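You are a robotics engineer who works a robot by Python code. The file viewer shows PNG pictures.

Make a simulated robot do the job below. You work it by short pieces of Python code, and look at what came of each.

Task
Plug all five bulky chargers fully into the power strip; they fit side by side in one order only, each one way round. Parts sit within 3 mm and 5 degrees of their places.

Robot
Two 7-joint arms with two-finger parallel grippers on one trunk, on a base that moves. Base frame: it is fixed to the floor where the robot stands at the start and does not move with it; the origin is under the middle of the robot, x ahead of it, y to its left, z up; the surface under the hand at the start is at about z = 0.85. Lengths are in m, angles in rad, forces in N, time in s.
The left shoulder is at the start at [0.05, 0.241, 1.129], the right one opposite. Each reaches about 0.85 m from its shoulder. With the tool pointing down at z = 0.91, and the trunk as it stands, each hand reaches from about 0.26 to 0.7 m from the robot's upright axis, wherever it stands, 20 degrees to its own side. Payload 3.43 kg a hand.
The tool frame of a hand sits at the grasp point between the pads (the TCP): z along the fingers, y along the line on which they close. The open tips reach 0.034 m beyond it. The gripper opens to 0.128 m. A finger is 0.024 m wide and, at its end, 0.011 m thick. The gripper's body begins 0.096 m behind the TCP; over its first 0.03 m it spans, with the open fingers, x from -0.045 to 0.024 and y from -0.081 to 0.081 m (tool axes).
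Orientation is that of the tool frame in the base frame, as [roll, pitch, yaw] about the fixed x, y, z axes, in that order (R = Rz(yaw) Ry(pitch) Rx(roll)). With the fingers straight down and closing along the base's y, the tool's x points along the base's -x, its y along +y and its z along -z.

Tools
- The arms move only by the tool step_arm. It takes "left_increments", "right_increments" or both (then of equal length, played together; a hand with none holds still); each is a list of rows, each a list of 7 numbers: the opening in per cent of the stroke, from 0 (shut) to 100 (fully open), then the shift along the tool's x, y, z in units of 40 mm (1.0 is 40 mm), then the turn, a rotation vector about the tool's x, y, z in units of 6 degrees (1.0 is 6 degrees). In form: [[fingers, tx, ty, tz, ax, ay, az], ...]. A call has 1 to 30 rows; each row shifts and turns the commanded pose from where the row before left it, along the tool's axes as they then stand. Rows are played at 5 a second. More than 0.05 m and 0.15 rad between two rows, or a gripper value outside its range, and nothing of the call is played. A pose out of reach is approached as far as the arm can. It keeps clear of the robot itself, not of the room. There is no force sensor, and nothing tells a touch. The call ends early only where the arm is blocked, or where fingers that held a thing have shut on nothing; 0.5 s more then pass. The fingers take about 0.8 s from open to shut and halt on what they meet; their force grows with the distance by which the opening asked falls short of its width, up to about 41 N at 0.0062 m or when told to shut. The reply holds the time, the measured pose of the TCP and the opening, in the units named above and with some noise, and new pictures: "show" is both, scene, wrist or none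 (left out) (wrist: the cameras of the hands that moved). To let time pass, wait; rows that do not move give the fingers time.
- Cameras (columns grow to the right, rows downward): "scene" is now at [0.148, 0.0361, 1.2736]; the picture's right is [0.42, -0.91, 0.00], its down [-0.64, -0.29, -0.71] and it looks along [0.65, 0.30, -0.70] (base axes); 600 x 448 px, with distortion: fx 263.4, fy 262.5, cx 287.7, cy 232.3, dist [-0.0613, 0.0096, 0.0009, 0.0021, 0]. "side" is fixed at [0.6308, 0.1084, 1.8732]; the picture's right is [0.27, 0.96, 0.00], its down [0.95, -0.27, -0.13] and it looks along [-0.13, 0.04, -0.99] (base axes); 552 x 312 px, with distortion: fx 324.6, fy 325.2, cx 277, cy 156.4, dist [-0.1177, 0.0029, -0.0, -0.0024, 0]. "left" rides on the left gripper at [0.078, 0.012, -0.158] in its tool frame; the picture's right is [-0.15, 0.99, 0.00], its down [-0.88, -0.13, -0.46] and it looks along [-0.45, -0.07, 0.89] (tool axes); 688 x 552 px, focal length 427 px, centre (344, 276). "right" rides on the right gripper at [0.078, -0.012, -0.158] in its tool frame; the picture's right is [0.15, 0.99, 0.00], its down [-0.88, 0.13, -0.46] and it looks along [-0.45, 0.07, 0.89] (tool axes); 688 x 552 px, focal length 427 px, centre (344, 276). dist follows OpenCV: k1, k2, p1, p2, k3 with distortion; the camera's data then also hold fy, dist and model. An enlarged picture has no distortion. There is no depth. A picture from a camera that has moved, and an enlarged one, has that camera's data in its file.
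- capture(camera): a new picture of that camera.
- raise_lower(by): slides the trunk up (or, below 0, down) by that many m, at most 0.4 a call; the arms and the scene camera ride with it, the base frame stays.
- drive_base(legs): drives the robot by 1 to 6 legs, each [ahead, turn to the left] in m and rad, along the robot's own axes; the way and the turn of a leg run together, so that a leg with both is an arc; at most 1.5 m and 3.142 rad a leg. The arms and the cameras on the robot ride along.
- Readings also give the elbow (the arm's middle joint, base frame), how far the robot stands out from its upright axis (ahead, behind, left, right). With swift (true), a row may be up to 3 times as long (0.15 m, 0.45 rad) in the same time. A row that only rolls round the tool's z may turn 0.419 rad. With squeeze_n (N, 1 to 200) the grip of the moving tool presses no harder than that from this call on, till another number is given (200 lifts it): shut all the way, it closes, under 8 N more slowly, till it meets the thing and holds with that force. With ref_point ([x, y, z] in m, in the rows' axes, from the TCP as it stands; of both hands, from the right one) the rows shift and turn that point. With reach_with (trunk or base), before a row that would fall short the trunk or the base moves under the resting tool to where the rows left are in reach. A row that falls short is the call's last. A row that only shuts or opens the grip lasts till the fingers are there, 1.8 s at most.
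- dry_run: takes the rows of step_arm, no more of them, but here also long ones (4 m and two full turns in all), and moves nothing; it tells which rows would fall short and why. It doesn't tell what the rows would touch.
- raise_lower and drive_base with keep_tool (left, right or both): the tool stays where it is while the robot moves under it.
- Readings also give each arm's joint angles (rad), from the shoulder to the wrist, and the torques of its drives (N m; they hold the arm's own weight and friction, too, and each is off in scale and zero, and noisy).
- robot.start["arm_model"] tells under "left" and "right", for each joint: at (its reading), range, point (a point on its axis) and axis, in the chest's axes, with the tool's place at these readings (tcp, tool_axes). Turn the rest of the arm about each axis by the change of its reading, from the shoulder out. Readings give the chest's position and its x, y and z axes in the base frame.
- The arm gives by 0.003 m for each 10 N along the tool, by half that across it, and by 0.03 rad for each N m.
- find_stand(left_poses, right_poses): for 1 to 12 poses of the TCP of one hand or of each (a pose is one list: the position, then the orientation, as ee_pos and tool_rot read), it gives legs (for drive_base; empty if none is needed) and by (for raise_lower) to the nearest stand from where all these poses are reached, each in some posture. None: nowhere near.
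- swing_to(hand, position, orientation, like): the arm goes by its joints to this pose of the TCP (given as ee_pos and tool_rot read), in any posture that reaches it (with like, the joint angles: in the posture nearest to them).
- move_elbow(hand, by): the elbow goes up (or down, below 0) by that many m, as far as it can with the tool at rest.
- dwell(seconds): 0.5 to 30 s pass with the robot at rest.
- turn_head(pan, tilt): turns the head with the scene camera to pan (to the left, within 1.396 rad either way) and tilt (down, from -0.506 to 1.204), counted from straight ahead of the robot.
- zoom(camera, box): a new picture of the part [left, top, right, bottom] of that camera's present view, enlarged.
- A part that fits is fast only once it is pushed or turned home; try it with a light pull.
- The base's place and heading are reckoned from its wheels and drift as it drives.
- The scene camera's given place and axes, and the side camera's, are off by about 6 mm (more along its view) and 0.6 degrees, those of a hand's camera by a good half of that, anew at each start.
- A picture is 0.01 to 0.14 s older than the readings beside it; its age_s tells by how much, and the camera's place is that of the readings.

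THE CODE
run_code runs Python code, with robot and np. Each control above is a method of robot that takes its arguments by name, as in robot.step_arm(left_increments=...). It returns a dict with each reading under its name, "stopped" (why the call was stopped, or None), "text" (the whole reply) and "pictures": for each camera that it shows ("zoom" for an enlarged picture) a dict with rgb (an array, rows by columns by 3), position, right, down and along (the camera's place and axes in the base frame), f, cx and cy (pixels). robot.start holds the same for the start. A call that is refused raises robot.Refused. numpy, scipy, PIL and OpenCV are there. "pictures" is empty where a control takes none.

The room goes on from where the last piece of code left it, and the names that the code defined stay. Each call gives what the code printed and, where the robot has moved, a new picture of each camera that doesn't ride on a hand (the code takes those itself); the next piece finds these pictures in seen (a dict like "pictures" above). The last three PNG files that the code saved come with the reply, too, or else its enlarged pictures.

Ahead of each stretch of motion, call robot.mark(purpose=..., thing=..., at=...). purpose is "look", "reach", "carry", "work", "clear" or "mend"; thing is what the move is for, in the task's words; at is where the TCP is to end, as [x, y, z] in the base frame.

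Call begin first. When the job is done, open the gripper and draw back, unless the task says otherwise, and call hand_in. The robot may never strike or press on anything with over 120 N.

Request:
begin()

```text
The code runs in /workdir/runs/start0.
clock: 0.0
left_ee_pos: [0.4177, 0.3553, 1.1284]
left_tool_rot: [3.139, 0.0, -3.139]
left_gripper_width: 0.128
left_joint angles: [-0.349, 2.302, 0.599, 1.616, 2.258, -1.653, 0.424]
left_joint torques: [9.01, 6.97, 5.22, -4.07, -0.05, 0.03, 0.0]
left_elbow: [0.1417, 0.4652, 1.3236]
right_ee_pos: [0.3025, -0.0273, 1.1269]
right_tool_rot: [-3.14, 0.0, -3.141]
right_gripper_width: 0.1281
right_joint angles: [1.916, 0.251, -1.131, 1.822, -1.08, 1.96, -1.395]
right_joint torques: [8.44, 0.42, 4.57, -1.83, 0.07, 0.08, -0.02]
right_elbow: [0.335, -0.3, 1.2389]
trunk travel left (down, up): [-0.3, 0.101]
robot x, y, heading: [0.0004, -0.0017, -0.002]
stands out: [0.462, 0.28, 0.537, 0.362]
chest position: [0.0014, 0.0014, 1.128]
chest axes: [[1.0, 0.0, 0.0], [0.0, 1.0, 0.0], [0.0, 0.0, 1.0]]
head pan, tilt: [0.433, 0.777]
at 0 s; pictures: scene, side
```

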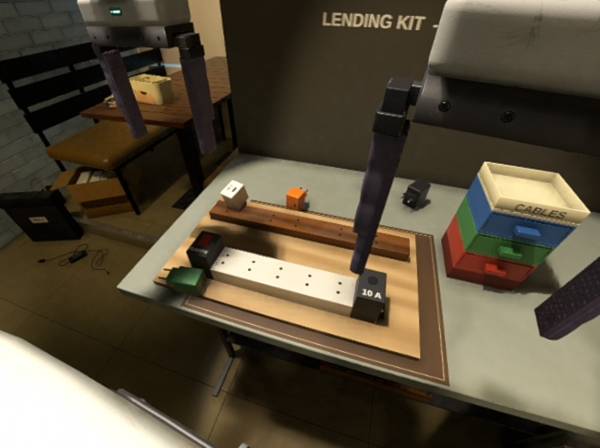

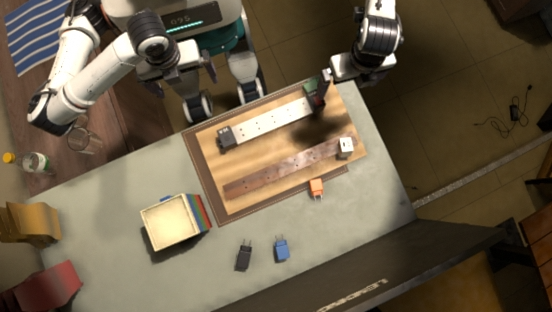

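```python
print(robot.start.keys())
print(robot.start['arm_model'])
from PIL import Image
def save(p,name): Image.fromarray(p['rgb']).save(name)
z1=robot.zoom(camera='side',box=[190,60,390,290])
print(z1['text'])
save(z1['pictures']['zoom'],'z1.png')
z2=robot.zoom(camera='scene',box=[140,160,440,350])
print(z2['text'])
save(z2['pictures']['zoom'],'z2.png')
print({k:v for k,v in z1['pictures']['zoom'].items() if k!='rgb'}, z1['pictures']['zoom']['rgb'].shape)
```

```text
dict_keys(['stopped', 'text', 'clock', 'left_ee_pos', 'left_tool_rot', 'left_gripper_width', 'left_joint angles', 'left_joint torques', 'left_elbow', 'right_ee_pos', 'right_tool_rot', 'right_gripper_width', 'right_joint angles', 'right_joint torques', 'right_elbow', 'trunk travel left (down, up)', 'robot x, y, heading', 'stands out', 'chest position', 'chest axes', 'head pan, tilt', 'pictures', 'arm_model'])
{'left': {'at': [-0.34889, 2.30261, 0.59865, 1.616, 2.25793, -1.65335, 0.42481], 'range': [[-1.15192, 2.96706], [-0.40143, 2.56563], [-2.56563, 2.56563], [0.03491, 2.51327], [-2.86234, 2.86234], [-2.00713, 2.00713], [-3.00197, 3.00197]], 'point': [[0.05, 0.1767, 0.0], [0.05, 0.2411, 0.0], [0.0712, 0.3103, 0.0584], [0.1392, 0.4642, 0.1969], [0.2318, 0.4394, 0.2175], [0.4171, 0.3558, 0.2345], [0.4172, 0.3558, 0.1795]], 'axis': [[0.0, -1.0, 0.0], [0.9398, 0.0, -0.3418], [-0.2284, -0.744, -0.628], [0.3196, 0.552, -0.7702], [-0.9084, 0.4098, -0.0832], [-0.4112, -0.9115, -0.0003], [-0.0008, 0.0, 1.0]], 'slides': [False, False, False, False, False, False, False], 'tcp': [0.4173, 0.3558, -0.0015], 'tool_axes': [[-1.0, -0.0011, -0.0008], [-0.0011, 1.0, 0.0], [0.0008, 0.0, -1.0]]}, 'right': {'at': [1.91672, 0.25063, -1.13097, 1.8216, -1.07966, 1.96018, -1.39539], 'range': [[-1.15192, 2.96706], [-0.40143, 2.56563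], [-2.56563, 2.56563], [0.03491, 2.51327], [-2.86234, 2.86234], [-2.00713, 2.00713], [-3.00197, 3.00197]], 'point': [[0.05, -0.1768, 0.0], [0.05, -0.2412, 0.0], [0.1348, -0.2642, 0.0305], [0.3339, -0.3005, 0.1113], [0.3363, -0.2136, 0.1566], [0.3034, -0.0278, 0.2341], [0.3034, -0.0277, 0.1791]], 'axis': [[0.0, -1.0, 0.0], [0.339, 0.0, -0.9408], [0.9114, -0.2481, 0.3284], [-0.4061, -0.4125, 0.8154], [-0.1615, 0.9107, 0.3802], [-0.9847, -0.1745, -0.0003], [0.0001, 0.0007, -1.0]], 'slides': [False, False, False, False, False, False, False], 'tcp': [0.3034, -0.0276, -0.0019], 'tool_axes': [[-1.0, 0.0, -0.0001], [0.0, 1.0, 0.0007], [0.0001, 0.0007, -1.0]]}}
1.32 times; it has an f, cx and cy of its own
1.94 times; it has an f, cx and cy of its own
{'position': array([0.6308, 0.1084, 1.8732]), 'right': array([0.2715, 0.9624, 0.    ]), 'down': array([ 0.9539, -0.269 , -0.1331]), 'along': array([-0.1281,  0.0361, -0.9911]), 'f': 429.5, 'cx': 257.0, 'cy': 130.9, 'age_s': 0.047} (315, 552, 3)
at 0 s; pictures: z1.png, z2.png
```

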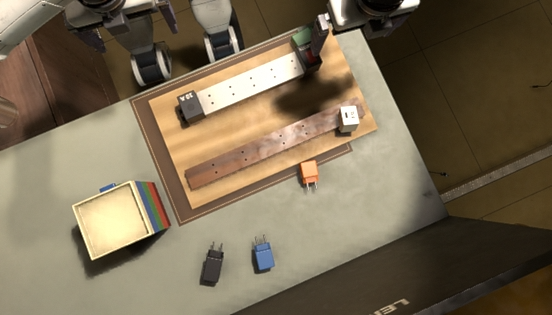

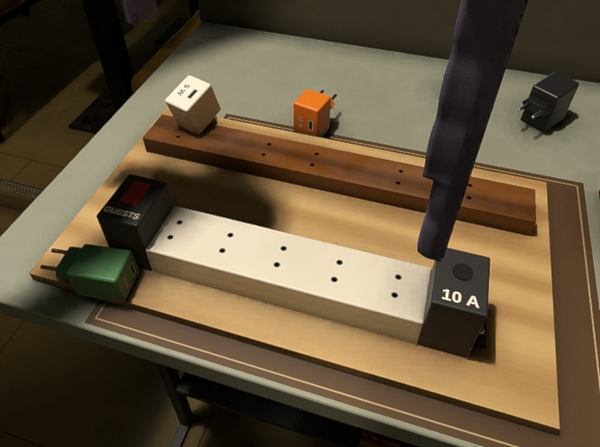

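```python
def zm(cam,box,name=None):
    r=robot.zoom(camera=cam,box=box); p=r['pictures']['zoom']
    if name: save(p,name)
    return p
def mosaic(ps,name,cols=2):
    h=max(p['rgb'].shape[0] for p in ps); w=max(p['rgb'].shape[1] for p in ps)
    rows=(len(ps)+cols-1)//cols
    im=np.zeros((rows*h,cols*w,3),np.uint8)
    for i,p in enumerate(ps):
        a=p['rgb']; im[(i//cols)*h:(i//cols)*h+a.shape[0],(i%cols)*w:(i%cols)*w+a.shape[1]]=a
    Image.fromarray(im).save(name)
Z={}
def bx(cx,cy,w,asp): return [cx-w/2,cy-w/2*asp,cx+w/2,cy+w/2*asp]
for n,(x,y) in dict(white=(234,198),orange=(297,198),black=(416,194),green=(185,272)).items():
    Z['sc_'+n]=zm('scene',bx(x,y,100,448/600))
for n,(x,y) in dict(white=(345,148),orange=(316,188),blackblue=(262,253),green=(312,92)).items():
    Z['si_'+n]=zm('side',bx(x,y,92,312/552))
mosaic([Z['sc_'+n] for n in ['white','orange','black','green']],'a.png')
mosaic([Z['si_'+n] for n in ['white','orange','blackblue','green']],'b.png')
for k,p in Z.items(): print(k,p['rgb'].shape,p['f'],p['cx'],p['cy'])
```

```text
sc_white (447, 600, 3) 1547.2 620.8 429.2
sc_orange (447, 600, 3) 1562.5 244.6 429.1
sc_black (447, 600, 3) 1507.7 -449.9 450.3
sc_green (447, 600, 3) 1514.4 903.9 -11.6
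si_white (315, 552, 3) 1902.2 -129.1 207.3
si_orange (315, 552, 3) 1921.8 41.5 -31.8
si_blackblue (315, 552, 3) 1886.6 364.5 -411.9
si_green (315, 552, 3) 1906.9 65.5 539.7
at 0 s; pictures: a.png, b.png
```

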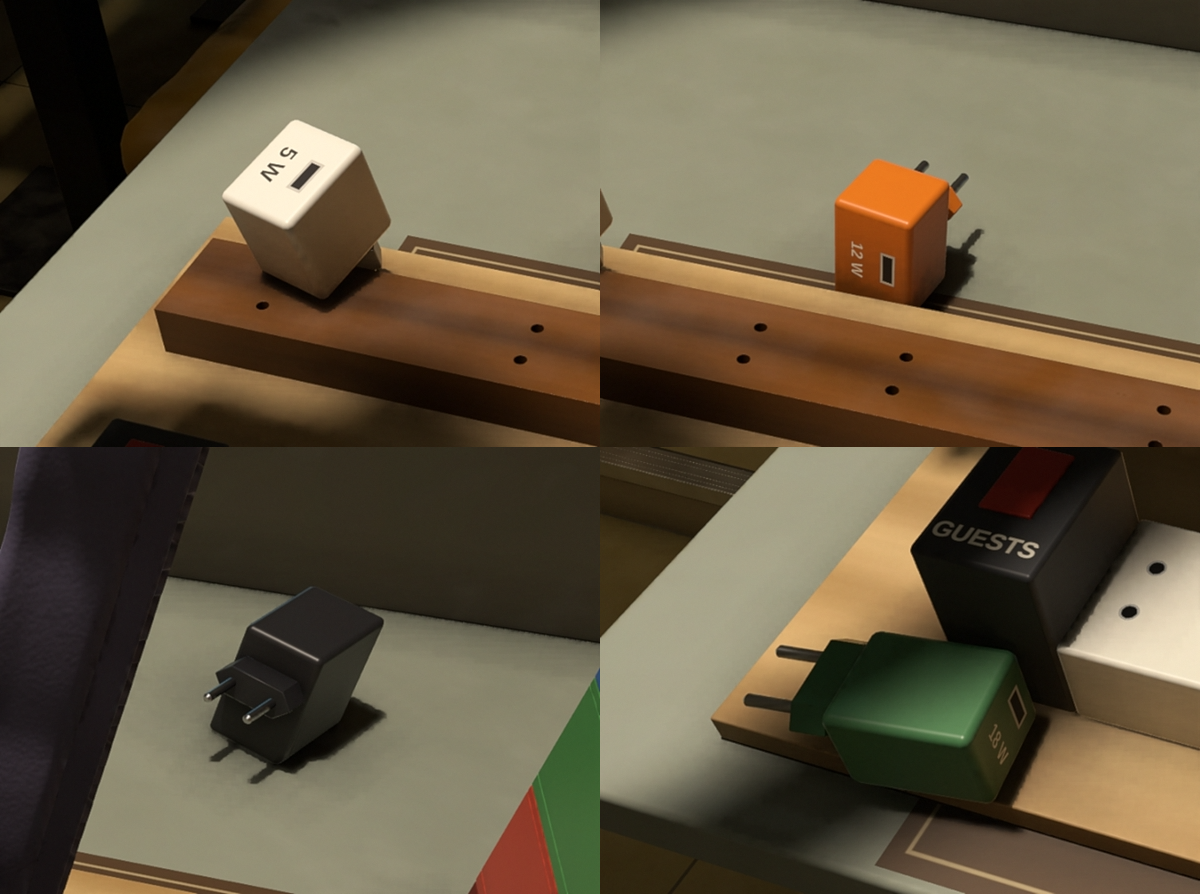

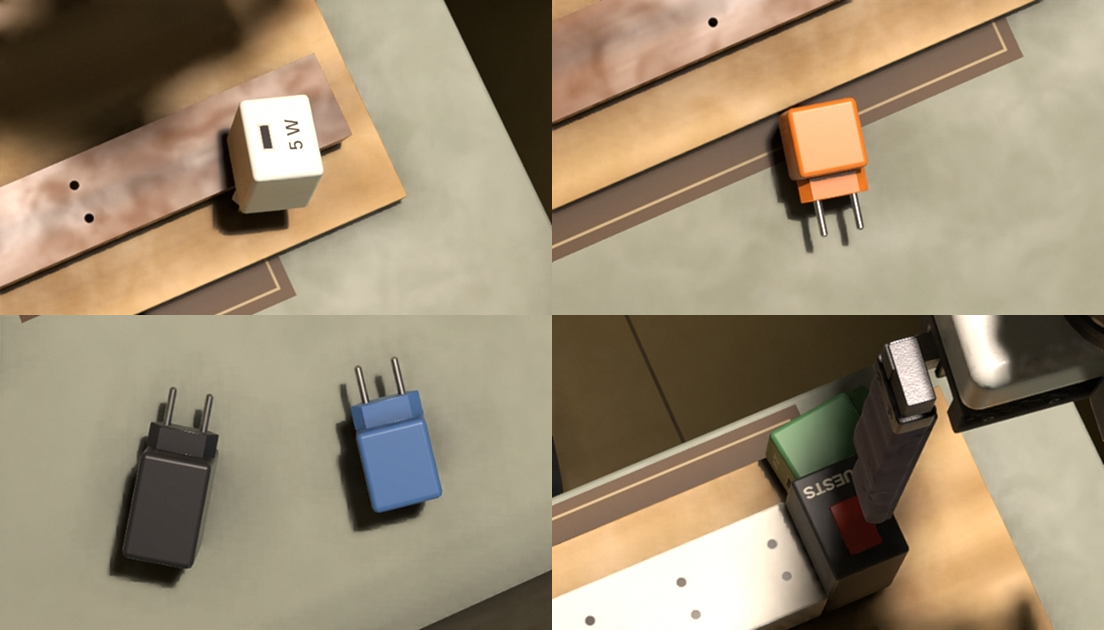

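```python
L0=robot.capture(camera='left')['pictures']['left']; R0=robot.capture(camera='right')['pictures']['right']
save(L0,'l.png'); save(R0,'r.png')
for p in (L0,R0): print({k:v for k,v in p.items() if k!='rgb'})
```

```text
{'position': array([0.3413, 0.3683, 1.2888]), 'right': array([0.1449, 0.9895, 0.0012]), 'down': array([ 0.8798, -0.1293,  0.4573]), 'along': array([ 0.4527, -0.0652, -0.8893]), 'f': 426.7, 'cx': 344.0, 'cy': 276.0, 'age_s': 0.044}
{'position': array([ 0.226 , -0.039 ,  1.2859]), 'right': array([-1.461e-01,  9.893e-01,  8.000e-04]), 'down': array([0.8799, 0.1295, 0.4572]), 'along': array([ 0.4522,  0.0675, -0.8893]), 'f': 426.7, 'cx': 344.0, 'cy': 276.0, 'age_s': 0.042}
at 0 s; pictures: l.png, r.png
```

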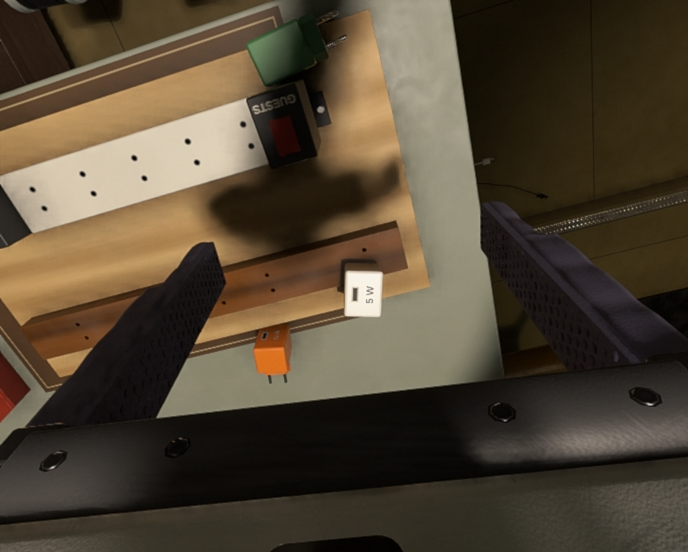

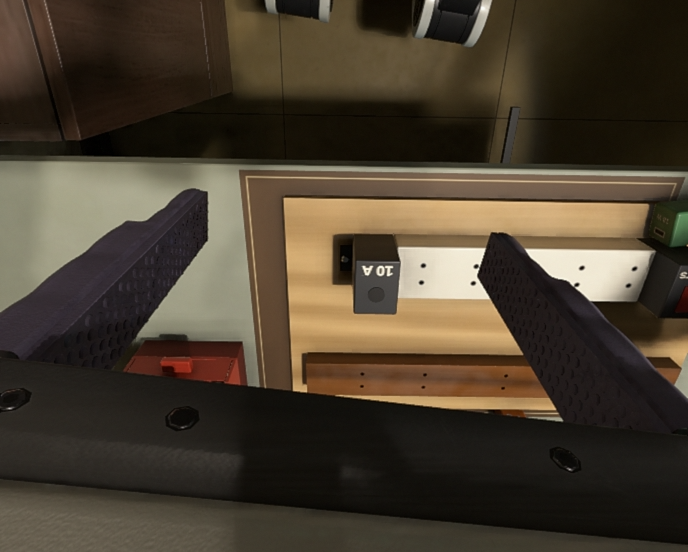

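```python
import cv2
from scipy.spatial.transform import Rotation as Rot
from scipy.optimize import least_squares
def ray(p,u,v):
    d=np.array(p['along'])+(u-p['cx'])/p['f']*np.array(p['right'])+(v-p['cy'])/p['f']*np.array(p['down'])
    return np.array(p['position']),d/np.linalg.norm(d)
def proj(p,X):
    d=np.atleast_2d(X)-p['position']
    z=d@p['along']
    return np.stack([p['cx']+p['f']*(d@p['right'])/z,p['cy']+p['f']*(d@p['down'])/z],-1)
def onz(p,u,v,z):
    o,d=ray(p,u,v); return o+d*(z-o[2])/d[2]
def tri(obs):
    A=np.zeros((3,3));b=np.zeros(3)
    for p,u,v in obs:
        o,d=ray(p,u,v);M=np.eye(3)-np.outer(d,d);A+=M;b+=M@o
    X=np.linalg.solve(A,b)
    return X,[float(np.linalg.norm(np.cross(X-ray(p,u,v)[0],ray(p,u,v)[1]))) for p,u,v in obs]
np.set_printoptions(precision=4,suppress=True,linewidth=150)
Z['L_strip']=zm('left',[0,30,340,303])
Z['R_strip']=zm('right',[340,160,688,440])
Z['L_white']=zm('left',bx(362,285,115,552/688))
Z['L_green']=zm('left',bx(296,55,125,552/688))
Z['L_orange']=zm('left',bx(273,352,115,552/688))
Z['si_strip']=zm('side',bx(272,116,130,312/552))
Z['sc_strip']=zm('scene',bx(287,275,220,448/600))
mosaic([Z['L_strip'],Z['R_strip'],Z['si_strip'],Z['sc_strip']],'a.png')
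mosaic([Z['L_white'],Z['L_green'],Z['L_orange']],'b.png')
```

```text
at 0 s; pictures: a.png, b.png
```

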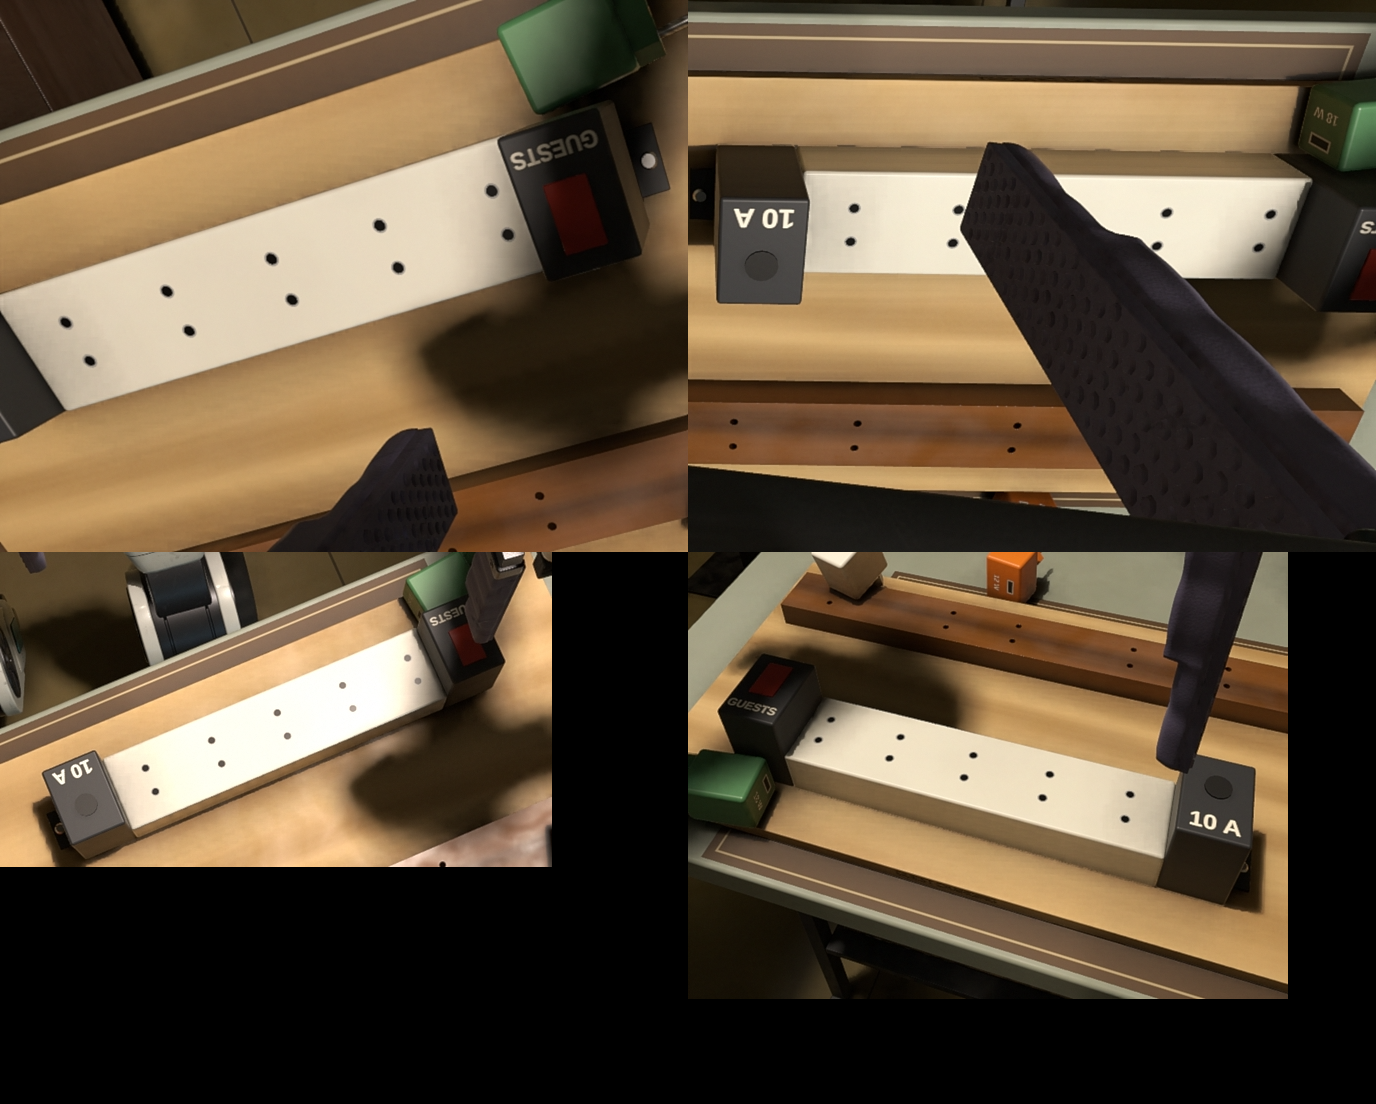

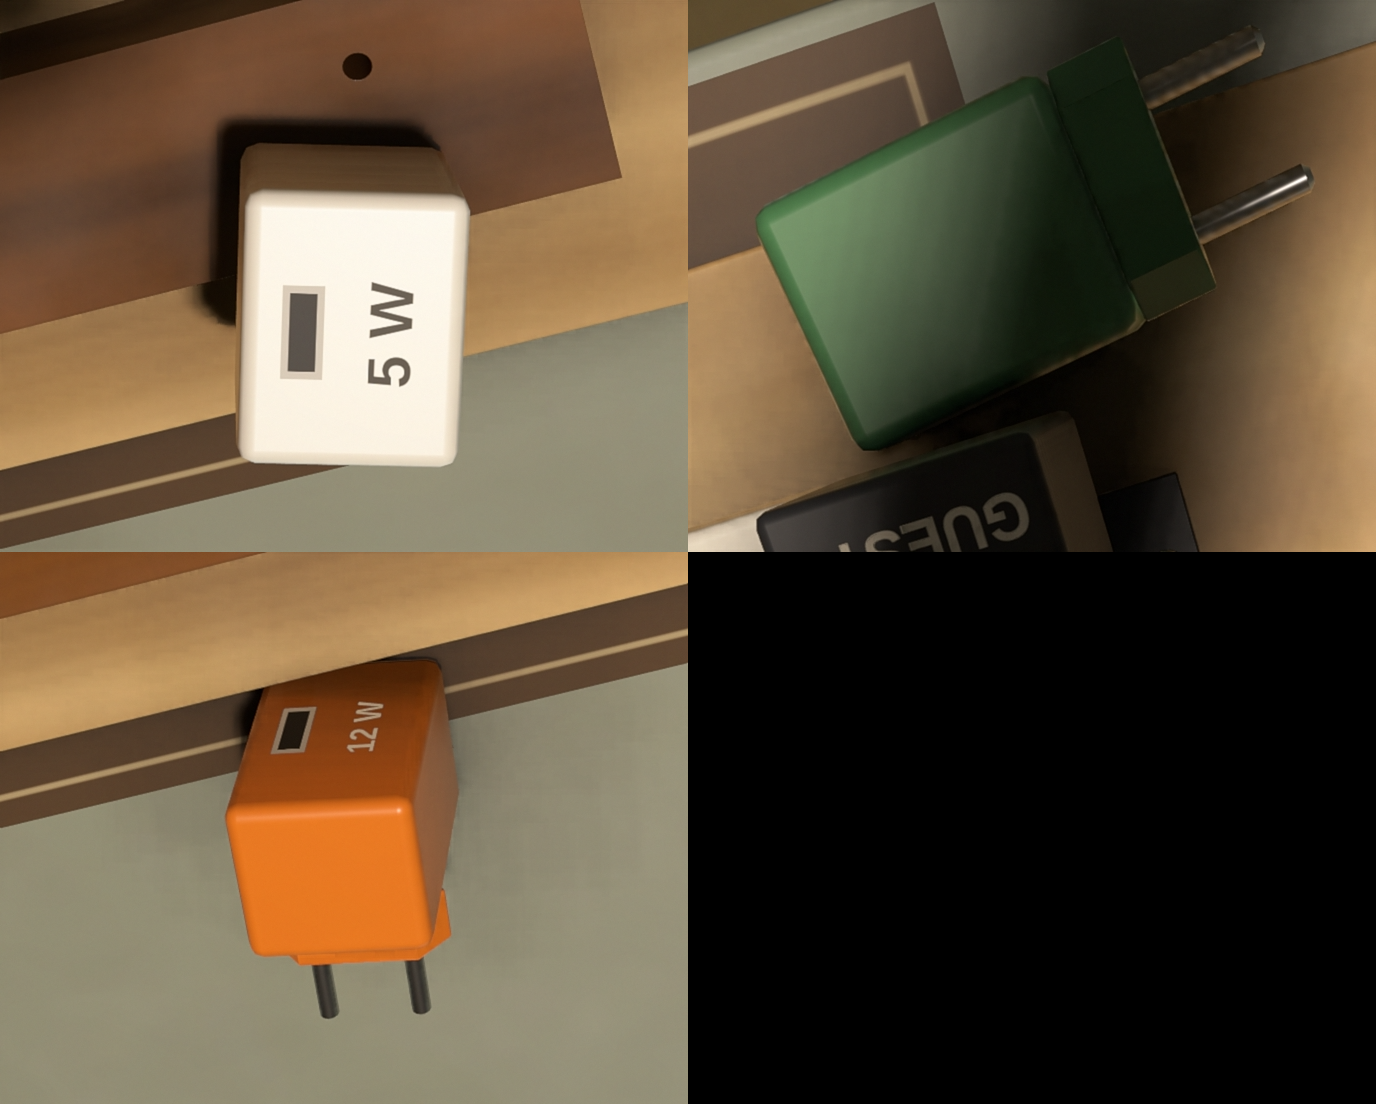

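```python
print({k:v for k,v in robot.start['pictures']['scene'].items() if k!='rgb'})
print({k:v for k,v in robot.start['pictures']['side'].items() if k!='rgb'})
for k in ['L_strip','L_white','L_green','L_orange','sc_strip','sc_white']:
    print(k,{a:b for a,b in Z[k].items() if a!='rgb'})
r=robot.capture(camera='left'); print(r.keys()); print(r['text'])
Lh=[(66,322),(90,360),(167,291),(189,330),(271,259),(292,299),(379,225),(398,267),(491,190),(508,234)]
Sh=[(145,216),(155,239),(211,188),(221,211),(277,161),(287,184),(342,133),(353,156),(407,106),(417,129)]
Ch=[(437,267),(442,242),(354,245),(362,222),(276,225),(285,203),(201,206),(212,185),(130,188),(143,167)]
H0=[]
for a,b,c in zip(Lh,Sh,Ch):
    X,e=tri([(Z['L_strip'],*a),(Z['si_strip'],*b),(Z['sc_strip'],*c)]);print(X,np.array(e));H0.append(X)
H0=np.array(H0)
```

```text
{'position': array([0.148 , 0.0361, 1.2736]), 'right': array([ 0.4198, -0.9076,  0.    ]), 'down': array([-0.6357, -0.294 , -0.7138]), 'along': array([ 0.6478,  0.2997, -0.7004]), 'f': 263.4, 'cx': 287.7, 'cy': 232.3, 'fy': 262.5, 'dist': array([-0.0613,  0.0096,  0.0009,  0.0021,  0.    ]), 'model': 'radial', 'age_s': 0.033}
{'position': array([0.6308, 0.1084, 1.8732]), 'right': array([0.2715, 0.9624, 0.    ]), 'down': array([ 0.9539, -0.269 , -0.1331]), 'along': array([-0.1281,  0.0361, -0.9911]), 'f': 324.6, 'cx': 277.0, 'cy': 156.4, 'fy': 325.2, 'dist': array([-0.1177,  0.0029, -0.    , -0.0024,  0.    ]), 'model': 'radial', 'age_s': 0.047}
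L_strip {'position': array([0.3413, 0.3683, 1.2888]), 'right': array([0.1449, 0.9895, 0.0012]), 'down': array([ 0.8798, -0.1293,  0.4573]), 'along': array([ 0.4527, -0.0652, -0.8893]), 'f': 862.8, 'cx': 695.6, 'cy': 497.4, 'age_s': 0.044}
L_white {'position': array([0.3413, 0.3683, 1.2888]), 'right': array([0.1449, 0.9895, 0.0012]), 'down': array([ 0.8798, -0.1293,  0.4573]), 'along': array([ 0.4527, -0.0652, -0.8893]), 'f': 2552.9, 'cx': 236.3, 'cy': 222.2, 'age_s': 0.044}
L_green {'position': array([0.3413, 0.3683, 1.2888]), 'right': array([0.1449, 0.9895, 0.0012]), 'down': array([ 0.8798, -0.1293,  0.4573]), 'along': array([ 0.4527, -0.0652, -0.8893]), 'f': 2348.7, 'cx': 608.2, 'cy': 1492.4, 'age_s': 0.044}
L_orange {'position': array([0.3413, 0.3683, 1.2888]), 'right': array([0.1449, 0.9895, 0.0012]), 'down': array([ 0.8798, -0.1293,  0.4573]), 'along': array([ 0.4527, -0.0652, -0.8893]), 'f': 2552.9, 'cx': 768.8, 'cy': -178.7, 'age_s': 0.044}
sc_strip {'position': array([0.148 , 0.0361, 1.2736]), 'right': array([ 0.4198, -0.9076,  0.    ]), 'down': array([-0.6357, -0.294 , -0.7138]), 'along': array([ 0.6478,  0.2997, -0.7004]), 'f': 698.2, 'cx': 303.1, 'cy': 106.4, 'age_s': 0.033}
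sc_white {'position': array([0.148 , 0.0361, 1.2736]), 'right': array([ 0.4198, -0.9076,  0.    ]), 'down': array([-0.6357, -0.294 , -0.7138]), 'along': array([ 0.6478,  0.2997, -0.7004]), 'f': 1547.2, 'cx': 620.8, 'cy': 429.2, 'age_s': 0.033}
dict_keys(['stopped', 'text', 'taken', 'pictures'])
taken
[0.4016 0.062  0.8981] [0.0074 0.0067 0.001 ]
[0.4203 0.0648 0.8988] [0.0075 0.0068 0.0011]
[0.3947 0.1144 0.8988] [0.0075 0.0069 0.0008]
[0.4133 0.1168 0.899 ] [0.0076 0.0069 0.001 ]
[0.3879 0.1665 0.8988] [0.0074 0.0067 0.0009]
[0.4065 0.1691 0.8988] [0.0074 0.0068 0.0009]
[0.3806 0.2186 0.8993] [0.0076 0.0069 0.0011]
[0.3994 0.2213 0.8993] [0.0075 0.0067 0.0012]
[0.3736 0.2706 0.8993] [0.0076 0.0067 0.0012]
[0.3925 0.273  0.9   ] [0.0077 0.007  0.0011]
at 0 s; pictures: none, as the robot has not moved
```

```python
BASE={'scene':robot.start['pictures']['scene'],'side':robot.start['pictures']['side'],'left':L0,'right':R0}
def proj_raw(p,X):
    d=np.array(X)-p['position']; x=d@p['right']/(d@p['along']); y=d@p['down']/(d@p['along'])
    if 'dist' in p:
        k1,k2,p1,p2,k3=p['dist']; r2=x*x+y*y; k=1+k1*r2+k2*r2*r2
        x,y=x*k+2*p1*x*y+p2*(r2+2*x*x), y*k+p1*(r2+2*y*y)+2*p2*x*y
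    return np.array([p['cx']+p['f']*x,p['cy']+p.get('fy',p['f'])*y])
def zoom_at(cam,X,mag=6,base=None,name=None):
    p=base or BASE[cam]; h,w=p['rgb'].shape[:2]
    u,v=proj_raw(p,X); bw=w/mag; bh=h/mag
    u=min(max(u,bw/2),w-bw/2); v=min(max(v,bh/2),h-bh/2)
    return zm(cam,[float(u-bw/2),float(v-bh/2),float(u+bw/2),float(v+bh/2)],name)
def blob(p,u,v,rad):
    g=p['rgb'].astype(float).mean(2); h,w=g.shape
    for it in range(4):
        yy,xx=np.mgrid[:h,:w]; rr=np.hypot(xx-u,yy-v)
        bg=np.median(g[(rr>rad*1.7)&(rr<rad*2.3)]); lo=np.percentile(g[rr<rad*1.7],5)
        wt=np.clip((bg-g)/(bg-lo+1e-6),0,1); wt=np.clip((wt-0.3)/0.4,0,1)*(rr<rad*1.8)
        u=(wt*xx).sum()/wt.sum(); v=(wt*yy).sum()/wt.sum()
    return u,v,np.sqrt(wt.sum()/np.pi),(bg-lo)/bg
def dark_blobs(p,rad):
    g=np.log(p['rgb'].astype(np.float32).mean(2)+8)
    d=cv2.GaussianBlur(g,(0,0),rad*1.4)-cv2.GaussianBlur(g,(0,0),rad*0.6)
    return d
Z['si_rail']=zm('side',bx(288,168,160,312/552))
Z['sc_rail']=zm('scene',bx(310,232,230,448/600))
Z['L_rail']=zm('left',[0,120,420,457])
Z['R_rail']=zm('right',[290,200,688,519])
mosaic([Z['L_rail'],Z['R_rail'],Z['si_rail'],Z['sc_rail']],'a.png')
```

```text
at 0 s; pictures: a.png
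```

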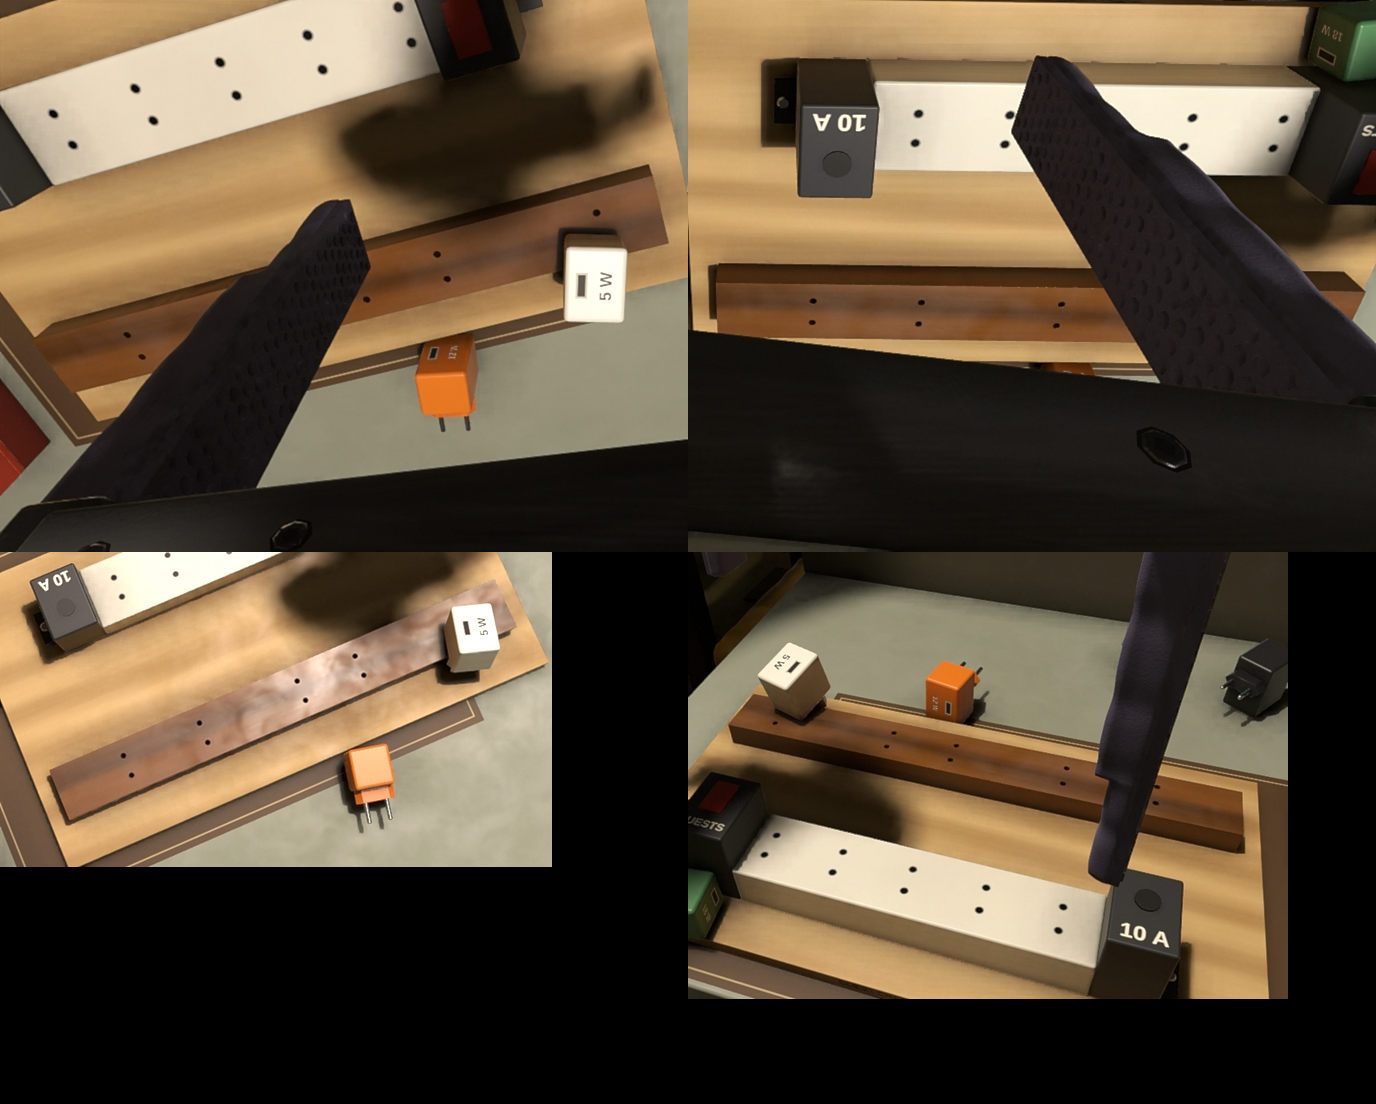

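```python
approx={}
for i,(a,b,c) in enumerate(zip(Lh,Sh,Ch)):
    approx[('left',f's{i}')]=(Z['L_strip'],a); approx[('side',f's{i}')]=(Z['si_strip'],b); approx[('scene',f's{i}')]=(Z['sc_strip'],c)
for i,a in {0:(166,208),1:(162,241),3:(264,243),6:(479,212),8:(582,214),9:(570,247)}.items(): approx[('right',f's{i}')]=(Z['R_strip'],a)
for i,a in {0:(127,335),1:(142,357),5:(366,299),6:(437,254),7:(447,278),8:(596,212)}.items(): approx[('left',f'r{i}')]=(Z['L_rail'],a)
for i,a in {0:(125,300),1:(124,322),2:(233,302),3:(230,323),4:(373,304),5:(368,325)}.items(): approx[('right',f'r{i}')]=(Z['R_rail'],a)
for i,a in {0:(123,203),1:(131,223),2:(199,171),3:(207,190),4:(297,129),5:(305,148),6:(355,104),7:(363,123)}.items(): approx[('side',f'r{i}')]=(Z['si_rail'],a)
for i,a in {0:(468,251),2:(375,231),3:(378,216),4:(262,207),5:(268,193),6:(198,194),7:(205,181),8:(87,171)}.items(): approx[('scene',f'r{i}')]=(Z['sc_rail'],a)
OBS={}
for (cam,n),(p,(u,v)) in approx.items():
    X=onz(p,u,v,0.895)
    q=zoom_at(cam,X)
    uu,vv=proj(q,X)[0]
    rad=q['f']*0.0024/np.linalg.norm(X-q['position'])
    b=blob(q,uu,vv,rad)
    OBS[(cam,n)]=((b[0]-q['cx'])/q['f'],(b[1]-q['cy'])/q['f'],q['f'])
    print(cam,n,np.round([b[0]-uu,b[1]-vv,rad,b[2],b[3]],2))
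```

```text
left s0 [-0.67  1.63 12.22 15.91  0.95]
side s0 [ 0.21 -0.43  4.6   4.94  0.79]
scene s0 [ 0.02 -0.38  8.1   8.33  0.93]
left s1 [-0.58  2.29 12.19 15.4   0.95]
side s1 [ 0.36 -0.27  4.63  4.96  0.79]
scene s1 [-0.26  0.36  7.93  7.96  0.93]
left s2 [-0.21  0.74 13.03 16.49  0.94]
side s2 [ 0.58 -0.41  4.6   4.95  0.67]
scene s2 [0.88 1.18 8.11 8.19 0.93]
left s3 [ 0.6   2.2  12.99 15.96  0.94]
side s3 [0.45 0.35 4.63 5.01 0.66]
scene s3 [-0.95  0.44  7.95  7.87  0.93]
left s4 [ 1.46 -0.33 13.81 16.96  0.93]
side s4 [ 0.23 -1.14  4.59  4.95  0.59]
scene s4 [0.05 0.37 7.98 7.89 0.92]
left s5 [-0.25  2.21 13.76 16.38  0.93]
side s5 [ 0.24 -0.64  4.61  4.96  0.53]
scene s5 [ 0.36 -0.06  7.83  7.56  0.93]
left s6 [ 1.98  1.21 14.52 17.49  0.9 ]
side s6 [0.15 0.03 4.55 4.84 0.48]
scene s6 [ 0.63 -0.03  7.73  7.64  0.92]
left s7 [ 0.39  2.02 14.47 16.91  0.91]
side s7 [-0.75  0.04  4.57  4.8   0.36]
scene s7 [ 0.58 -0.31  7.59  7.34  0.93]
left s8 [ 2.11  2.27 15.1  17.97  0.84]
side s8 [ 0.56 -0.62  4.5   4.87  0.45]
scene s8 [ 0.59 -0.94  7.4   7.18  0.93]
left s9 [ 0.49  1.67 15.04 17.48  0.86]
side s9 [ 2.08 -0.78  4.52  4.91  0.32]
scene s9 [-0.27  0.95  7.28  6.98  0.93]
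right s0 [ 0.35  0.6  13.91 14.47  0.87]
right s1 [ 1.09  1.7  13.65 13.95  0.89]
right s3 [ 1.83  0.23 13.26 14.11  0.89]
right s6 [-1.14  2.73 12.33 14.51  0.89]
right s8 [ 1.54  1.43 11.65 14.28  0.93]
right s9 [ 1.28  1.9  11.49 13.83  0.94]
left r0 [ 0.75 -0.23 11.04 12.25  0.8 ]
left r1 [ 0.08 -0.83 10.92 11.97  0.75]
left r5 [ 2.15  1.53 12.9  12.74  0.8 ]
left r6 [ 0.13  0.85 13.67 13.4   0.82]
left r7 [ 0.65  3.02 13.46 13.04  0.83]
left r8 [ 1.92  2.48 14.27 14.07  0.86]
right r0 [ 0.02  3.39 12.02 11.28  0.95]
right r1 [ 0.12  1.44 11.73 10.94  0.92]
right r2 [ 0.8   1.53 11.8  11.23  0.96]
right r3 [ 1.5   2.87 11.54 10.93  0.94]
right r4 [ 1.22  1.17 11.23 11.16  0.95]
right r5 [ 0.62  2.23 11.01 10.93  0.96]
side r0 [0.25 0.35 4.71 4.66 0.98]
side r1 [ 0.51 -0.35  4.71  4.66  0.99]
side r2 [ 0.22 -0.71  4.73  4.66  0.99]
side r3 [0.83 0.02 4.74 4.68 0.99]
side r4 [-0.26 -0.62  4.71  4.68  0.96]
side r5 [ 0.41 -0.08  4.71  4.62  0.99]
side r6 [-0.59 -0.17  4.66  4.6   0.96]
side r7 [ 0.81 -0.34  4.66  4.6   0.97]
scene r0 [-1.24 -0.47  6.77  6.08  0.92]
scene r2 [-0.89  0.66  6.85  5.84  0.93]
scene r3 [0.66 0.32 6.69 5.64 0.92]
scene r4 [0.18 1.29 6.76 5.49 0.94]
scene r5 [0.3  0.97 6.6  5.34 0.93]
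scene r6 [0.69 0.78 6.58 5.3  0.94]
scene r7 [ 1.6  -0.8   6.45  5.11  0.94]
scene r8 [-0.62 -0.45  6.13  4.95  0.94]
at 0 s; pictures: 087_zoom.png, 088_zoom.png, 089_zoom.png
```

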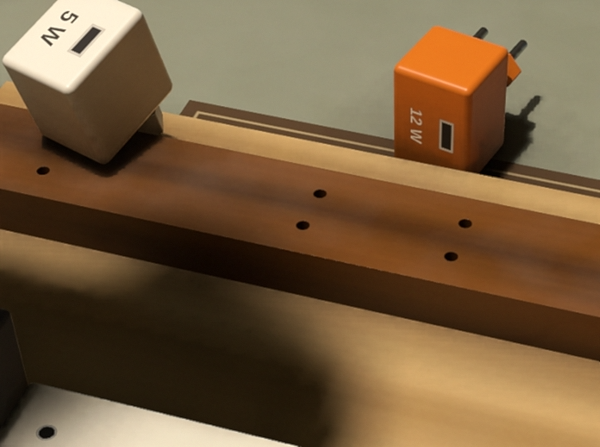

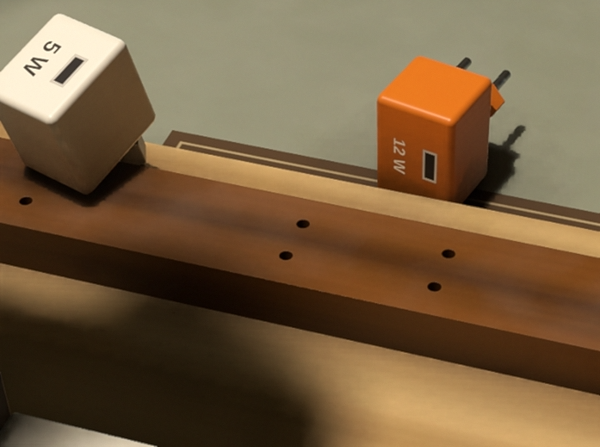

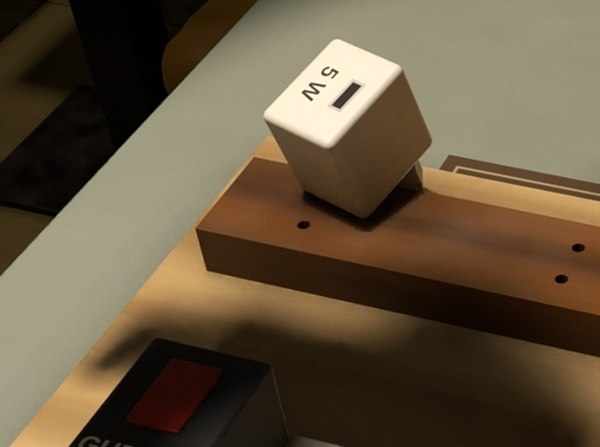

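```python
cams=['scene','side','left','right']
names=sorted({n for c,n in OBS})
def camR(p): 
    M=np.stack([p['right'],p['down'],p['along']],1); U,S,Vt=np.linalg.svd(M); return U@Vt
def corr(p,c):
    # c: 6-vector in camera axes (shift, rotvec)
    R=camR(p); q=dict(p); q['position']=np.array(p['position'])+R@c[:3]
    R2=R@Rot.from_rotvec(c[3:]).as_matrix(); q['right'],q['down'],q['along']=R2.T
    return q
SIG={'scene':[.004,.004,.008,.007,.007,.007],'side':[.004,.004,.008,.007,.007,.007],'left':[.0022,.0022,.004,.004,.004,.004],'right':[.0022,.0022,.004,.004,.004,.004]}
def init_pt(n):
    obs=[]
    for c in cams:
        if (c,n) in OBS:
            p=dict(BASE[c]);p['f']=1;p['cx']=p['cy']=0; obs.append((p,*OBS[(c,n)][:2]))
    return tri(obs)[0]
x0=np.concatenate([np.zeros(24)]+[init_pt(n) for n in names])
def res(x):
    r=[];P={n:x[24+3*i:27+3*i] for i,n in enumerate(names)}
    for k,c in enumerate(cams):
        r+=list(x[6*k:6*k+6]/SIG[c]); q=corr(BASE[c],x[6*k:6*k+6]); q['f']=1;q['cx']=q['cy']=0
        for n in names:
            if (c,n) in OBS:
                o=OBS[(c,n)]; r+=list((proj(q,P[n])[0]-o[:2])*o[2]/0.4)
    for g in 'sr':
        zs=np.array([P[n][2] for n in names if n[0]==g]); r+=list((zs-zs.mean())/0.00005)
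    return np.array(r)
s=least_squares(res,x0,x_scale=0.001)
print(s.cost*2,len(s.fun)-len(x0))
C={c:s.x[6*k:6*k+6] for k,c in enumerate(cams)}
for c in cams: print(c,C[c])
P={n:s.x[24+3*i:27+3*i] for i,n in enumerate(names)}
cov=np.linalg.inv(s.jac.T@s.jac); print(np.sqrt(np.diag(cov))[24:27])
for n in names: print(n,P[n])
print([round(np.linalg.norm(P[f's{2*i}']-P[f's{2*i+1}']),5) for i in range(5)])
print([round(np.linalg.norm(P[f'r{2*i}']-P[f'r{2*i+1}']),5) for i in range(4)])
print([round(np.linalg.norm(P[f's{i}']-P[f's{i+2}']),5) for i in range(8)])
Image.new('RGB',(8,8)).save('x.png')
```

```text
23.062251170864236 90
scene [-0.0023 -0.0009  0.0019  0.0052 -0.      0.0009]
side [ 0.0025  0.001  -0.0079 -0.004   0.0046  0.0019]
left [-0.0014 -0.0028 -0.0046  0.0029 -0.002   0.002 ]
right [-0.0009  0.002   0.0057 -0.0009 -0.0016 -0.    ]
[0.0025 0.0018 0.0033]
r0 [0.5574 0.0304 0.8869]
r1 [0.5763 0.0329 0.8869]
r2 [0.5478 0.1039 0.8869]
r3 [0.5667 0.1063 0.8869]
r4 [0.5355 0.1991 0.8869]
r5 [0.5543 0.2016 0.8869]
r6 [0.528  0.2561 0.8869]
r7 [0.5468 0.2586 0.8869]
r8 [0.5141 0.3623 0.8869]
s0 [0.4016 0.065  0.9014]
s1 [0.4204 0.0675 0.9014]
s2 [0.3948 0.1172 0.9014]
s3 [0.4136 0.1196 0.9014]
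s4 [0.388  0.1693 0.9014]
s5 [0.4068 0.1717 0.9014]
s6 [0.3812 0.2213 0.9014]
s7 [0.4    0.2238 0.9014]
s8 [0.3744 0.2735 0.9014]
s9 [0.3933 0.276  0.9013]
[np.float64(0.019), np.float64(0.019), np.float64(0.019), np.float64(0.019), np.float64(0.01904)]
[np.float64(0.019), np.float64(0.019), np.float64(0.01897), np.float64(0.01898)]
[np.float64(0.05256), np.float64(0.05253), np.float64(0.05254), np.float64(0.05254), np.float64(0.05253), np.float64(0.05255), np.float64(0.05257), np.float64(0.05262)]
at 0 s; pictures: x.png
```

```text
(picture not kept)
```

```python
def cz(cam,X,mag=6,base=None):
    return corr(zoom_at(cam,X,mag,base),C[cam])
def CZ(k):
    cam={'sc':'scene','si':'side','L':'left','R':'right'}[k.split('_')[0]]
    return corr(Z[k],C[cam])
def T(*a):
    X,e=tri([(CZ(k) if isinstance(k,str) else k,u,v) for k,u,v in a]); print(X,np.round(np.array(e)*1000,1)); return X
print('orange tips')
o1=T(('sc_orange',325,163),('si_orange',308,228),('L_orange',421,459))
o2=T(('sc_orange',364,176),('si_orange',272,235),('L_orange',329,463))
print('black tips')
k1=T(('sc_black',207,250),('si_blackblue',210,81))
k2=T(('sc_black',246,271),('si_blackblue',173,74))
print('green tips')
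g1=T(('sc_green',177,205),('L_green',623,176))
g2=T(('sc_green',145,253),('L_green',574,40))
print('white corners')
w=[T(('sc_white',297,121),('si_white',319,175),('L_white',451,460)),
T(('sc_white',359,147),('si_white',255,179),('L_white',246,455)),
T(('sc_white',288,226),('si_white',243,101),('L_white',252,198)),
T(('sc_white',224,195),('si_white',306,98),('L_white',462,201))]
print([np.linalg.norm(w[i]-w[(i+1)%4]) for i in range(4)])
V={}
V['green']=[CZ('sc_green'),CZ('L_green'),CZ('si_green'),cz('right',[0.335,0.30,0.89])]
V['white']=[CZ('sc_white'),CZ('L_white'),CZ('si_white')]
V['orange']=[CZ('sc_orange'),CZ('L_orange'),CZ('si_orange')]
V['black']=[CZ('sc_black'),CZ('si_blackblue')]
V['blue']=[CZ('si_blackblue')]
def crop(p,box,s=3,gam=0.6):
    a=p['rgb'][box[1]:box[3],box[0]:box[2]]; a=(255*(a/255.)**gam).astype(np.uint8)
    return {'rgb':cv2.resize(a,None,fx=s,fy=s,interpolation=cv2.INTER_CUBIC)}
mosaic([crop(Z['sc_white'],[200,110,420,330]),crop(Z['si_white'],[200,80,360,240],4),crop(V['green'][3],[0,0,688,552],1),crop(Z['sc_green'],[120,160,460,380],2)],'a.png')
```

```text
orange tips
[0.6769 0.2448 0.8843] [0.2 0.  0.2]
[0.6752 0.2259 0.8842] [0.2 0.  0.2]
black tips
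[0.7338 0.0037 0.8894] [0.1 0.1]
[ 0.7252 -0.0133  0.8897] [0.2 0.2]
green tips
[0.3213 0.3723 0.8898] [0.2 0.2]
[0.3031 0.3678 0.8897] [0.2 0.2]
white corners
[0.5624 0.3686 0.9403] [0.4 0.8 0.7]
[0.5557 0.3363 0.9416] [0.3 0.3 0.4]
[0.5151 0.3439 0.9304] [0.6 0.9 0.3]
[0.5217 0.3764 0.9295] [0.4 0.3 0.6]
[np.float64(0.03299374579138918), np.float64(0.04274138751516791), np.float64(0.03319459062603368), np.float64(0.04276572446538615)]
at 0 s; pictures: a.png
```

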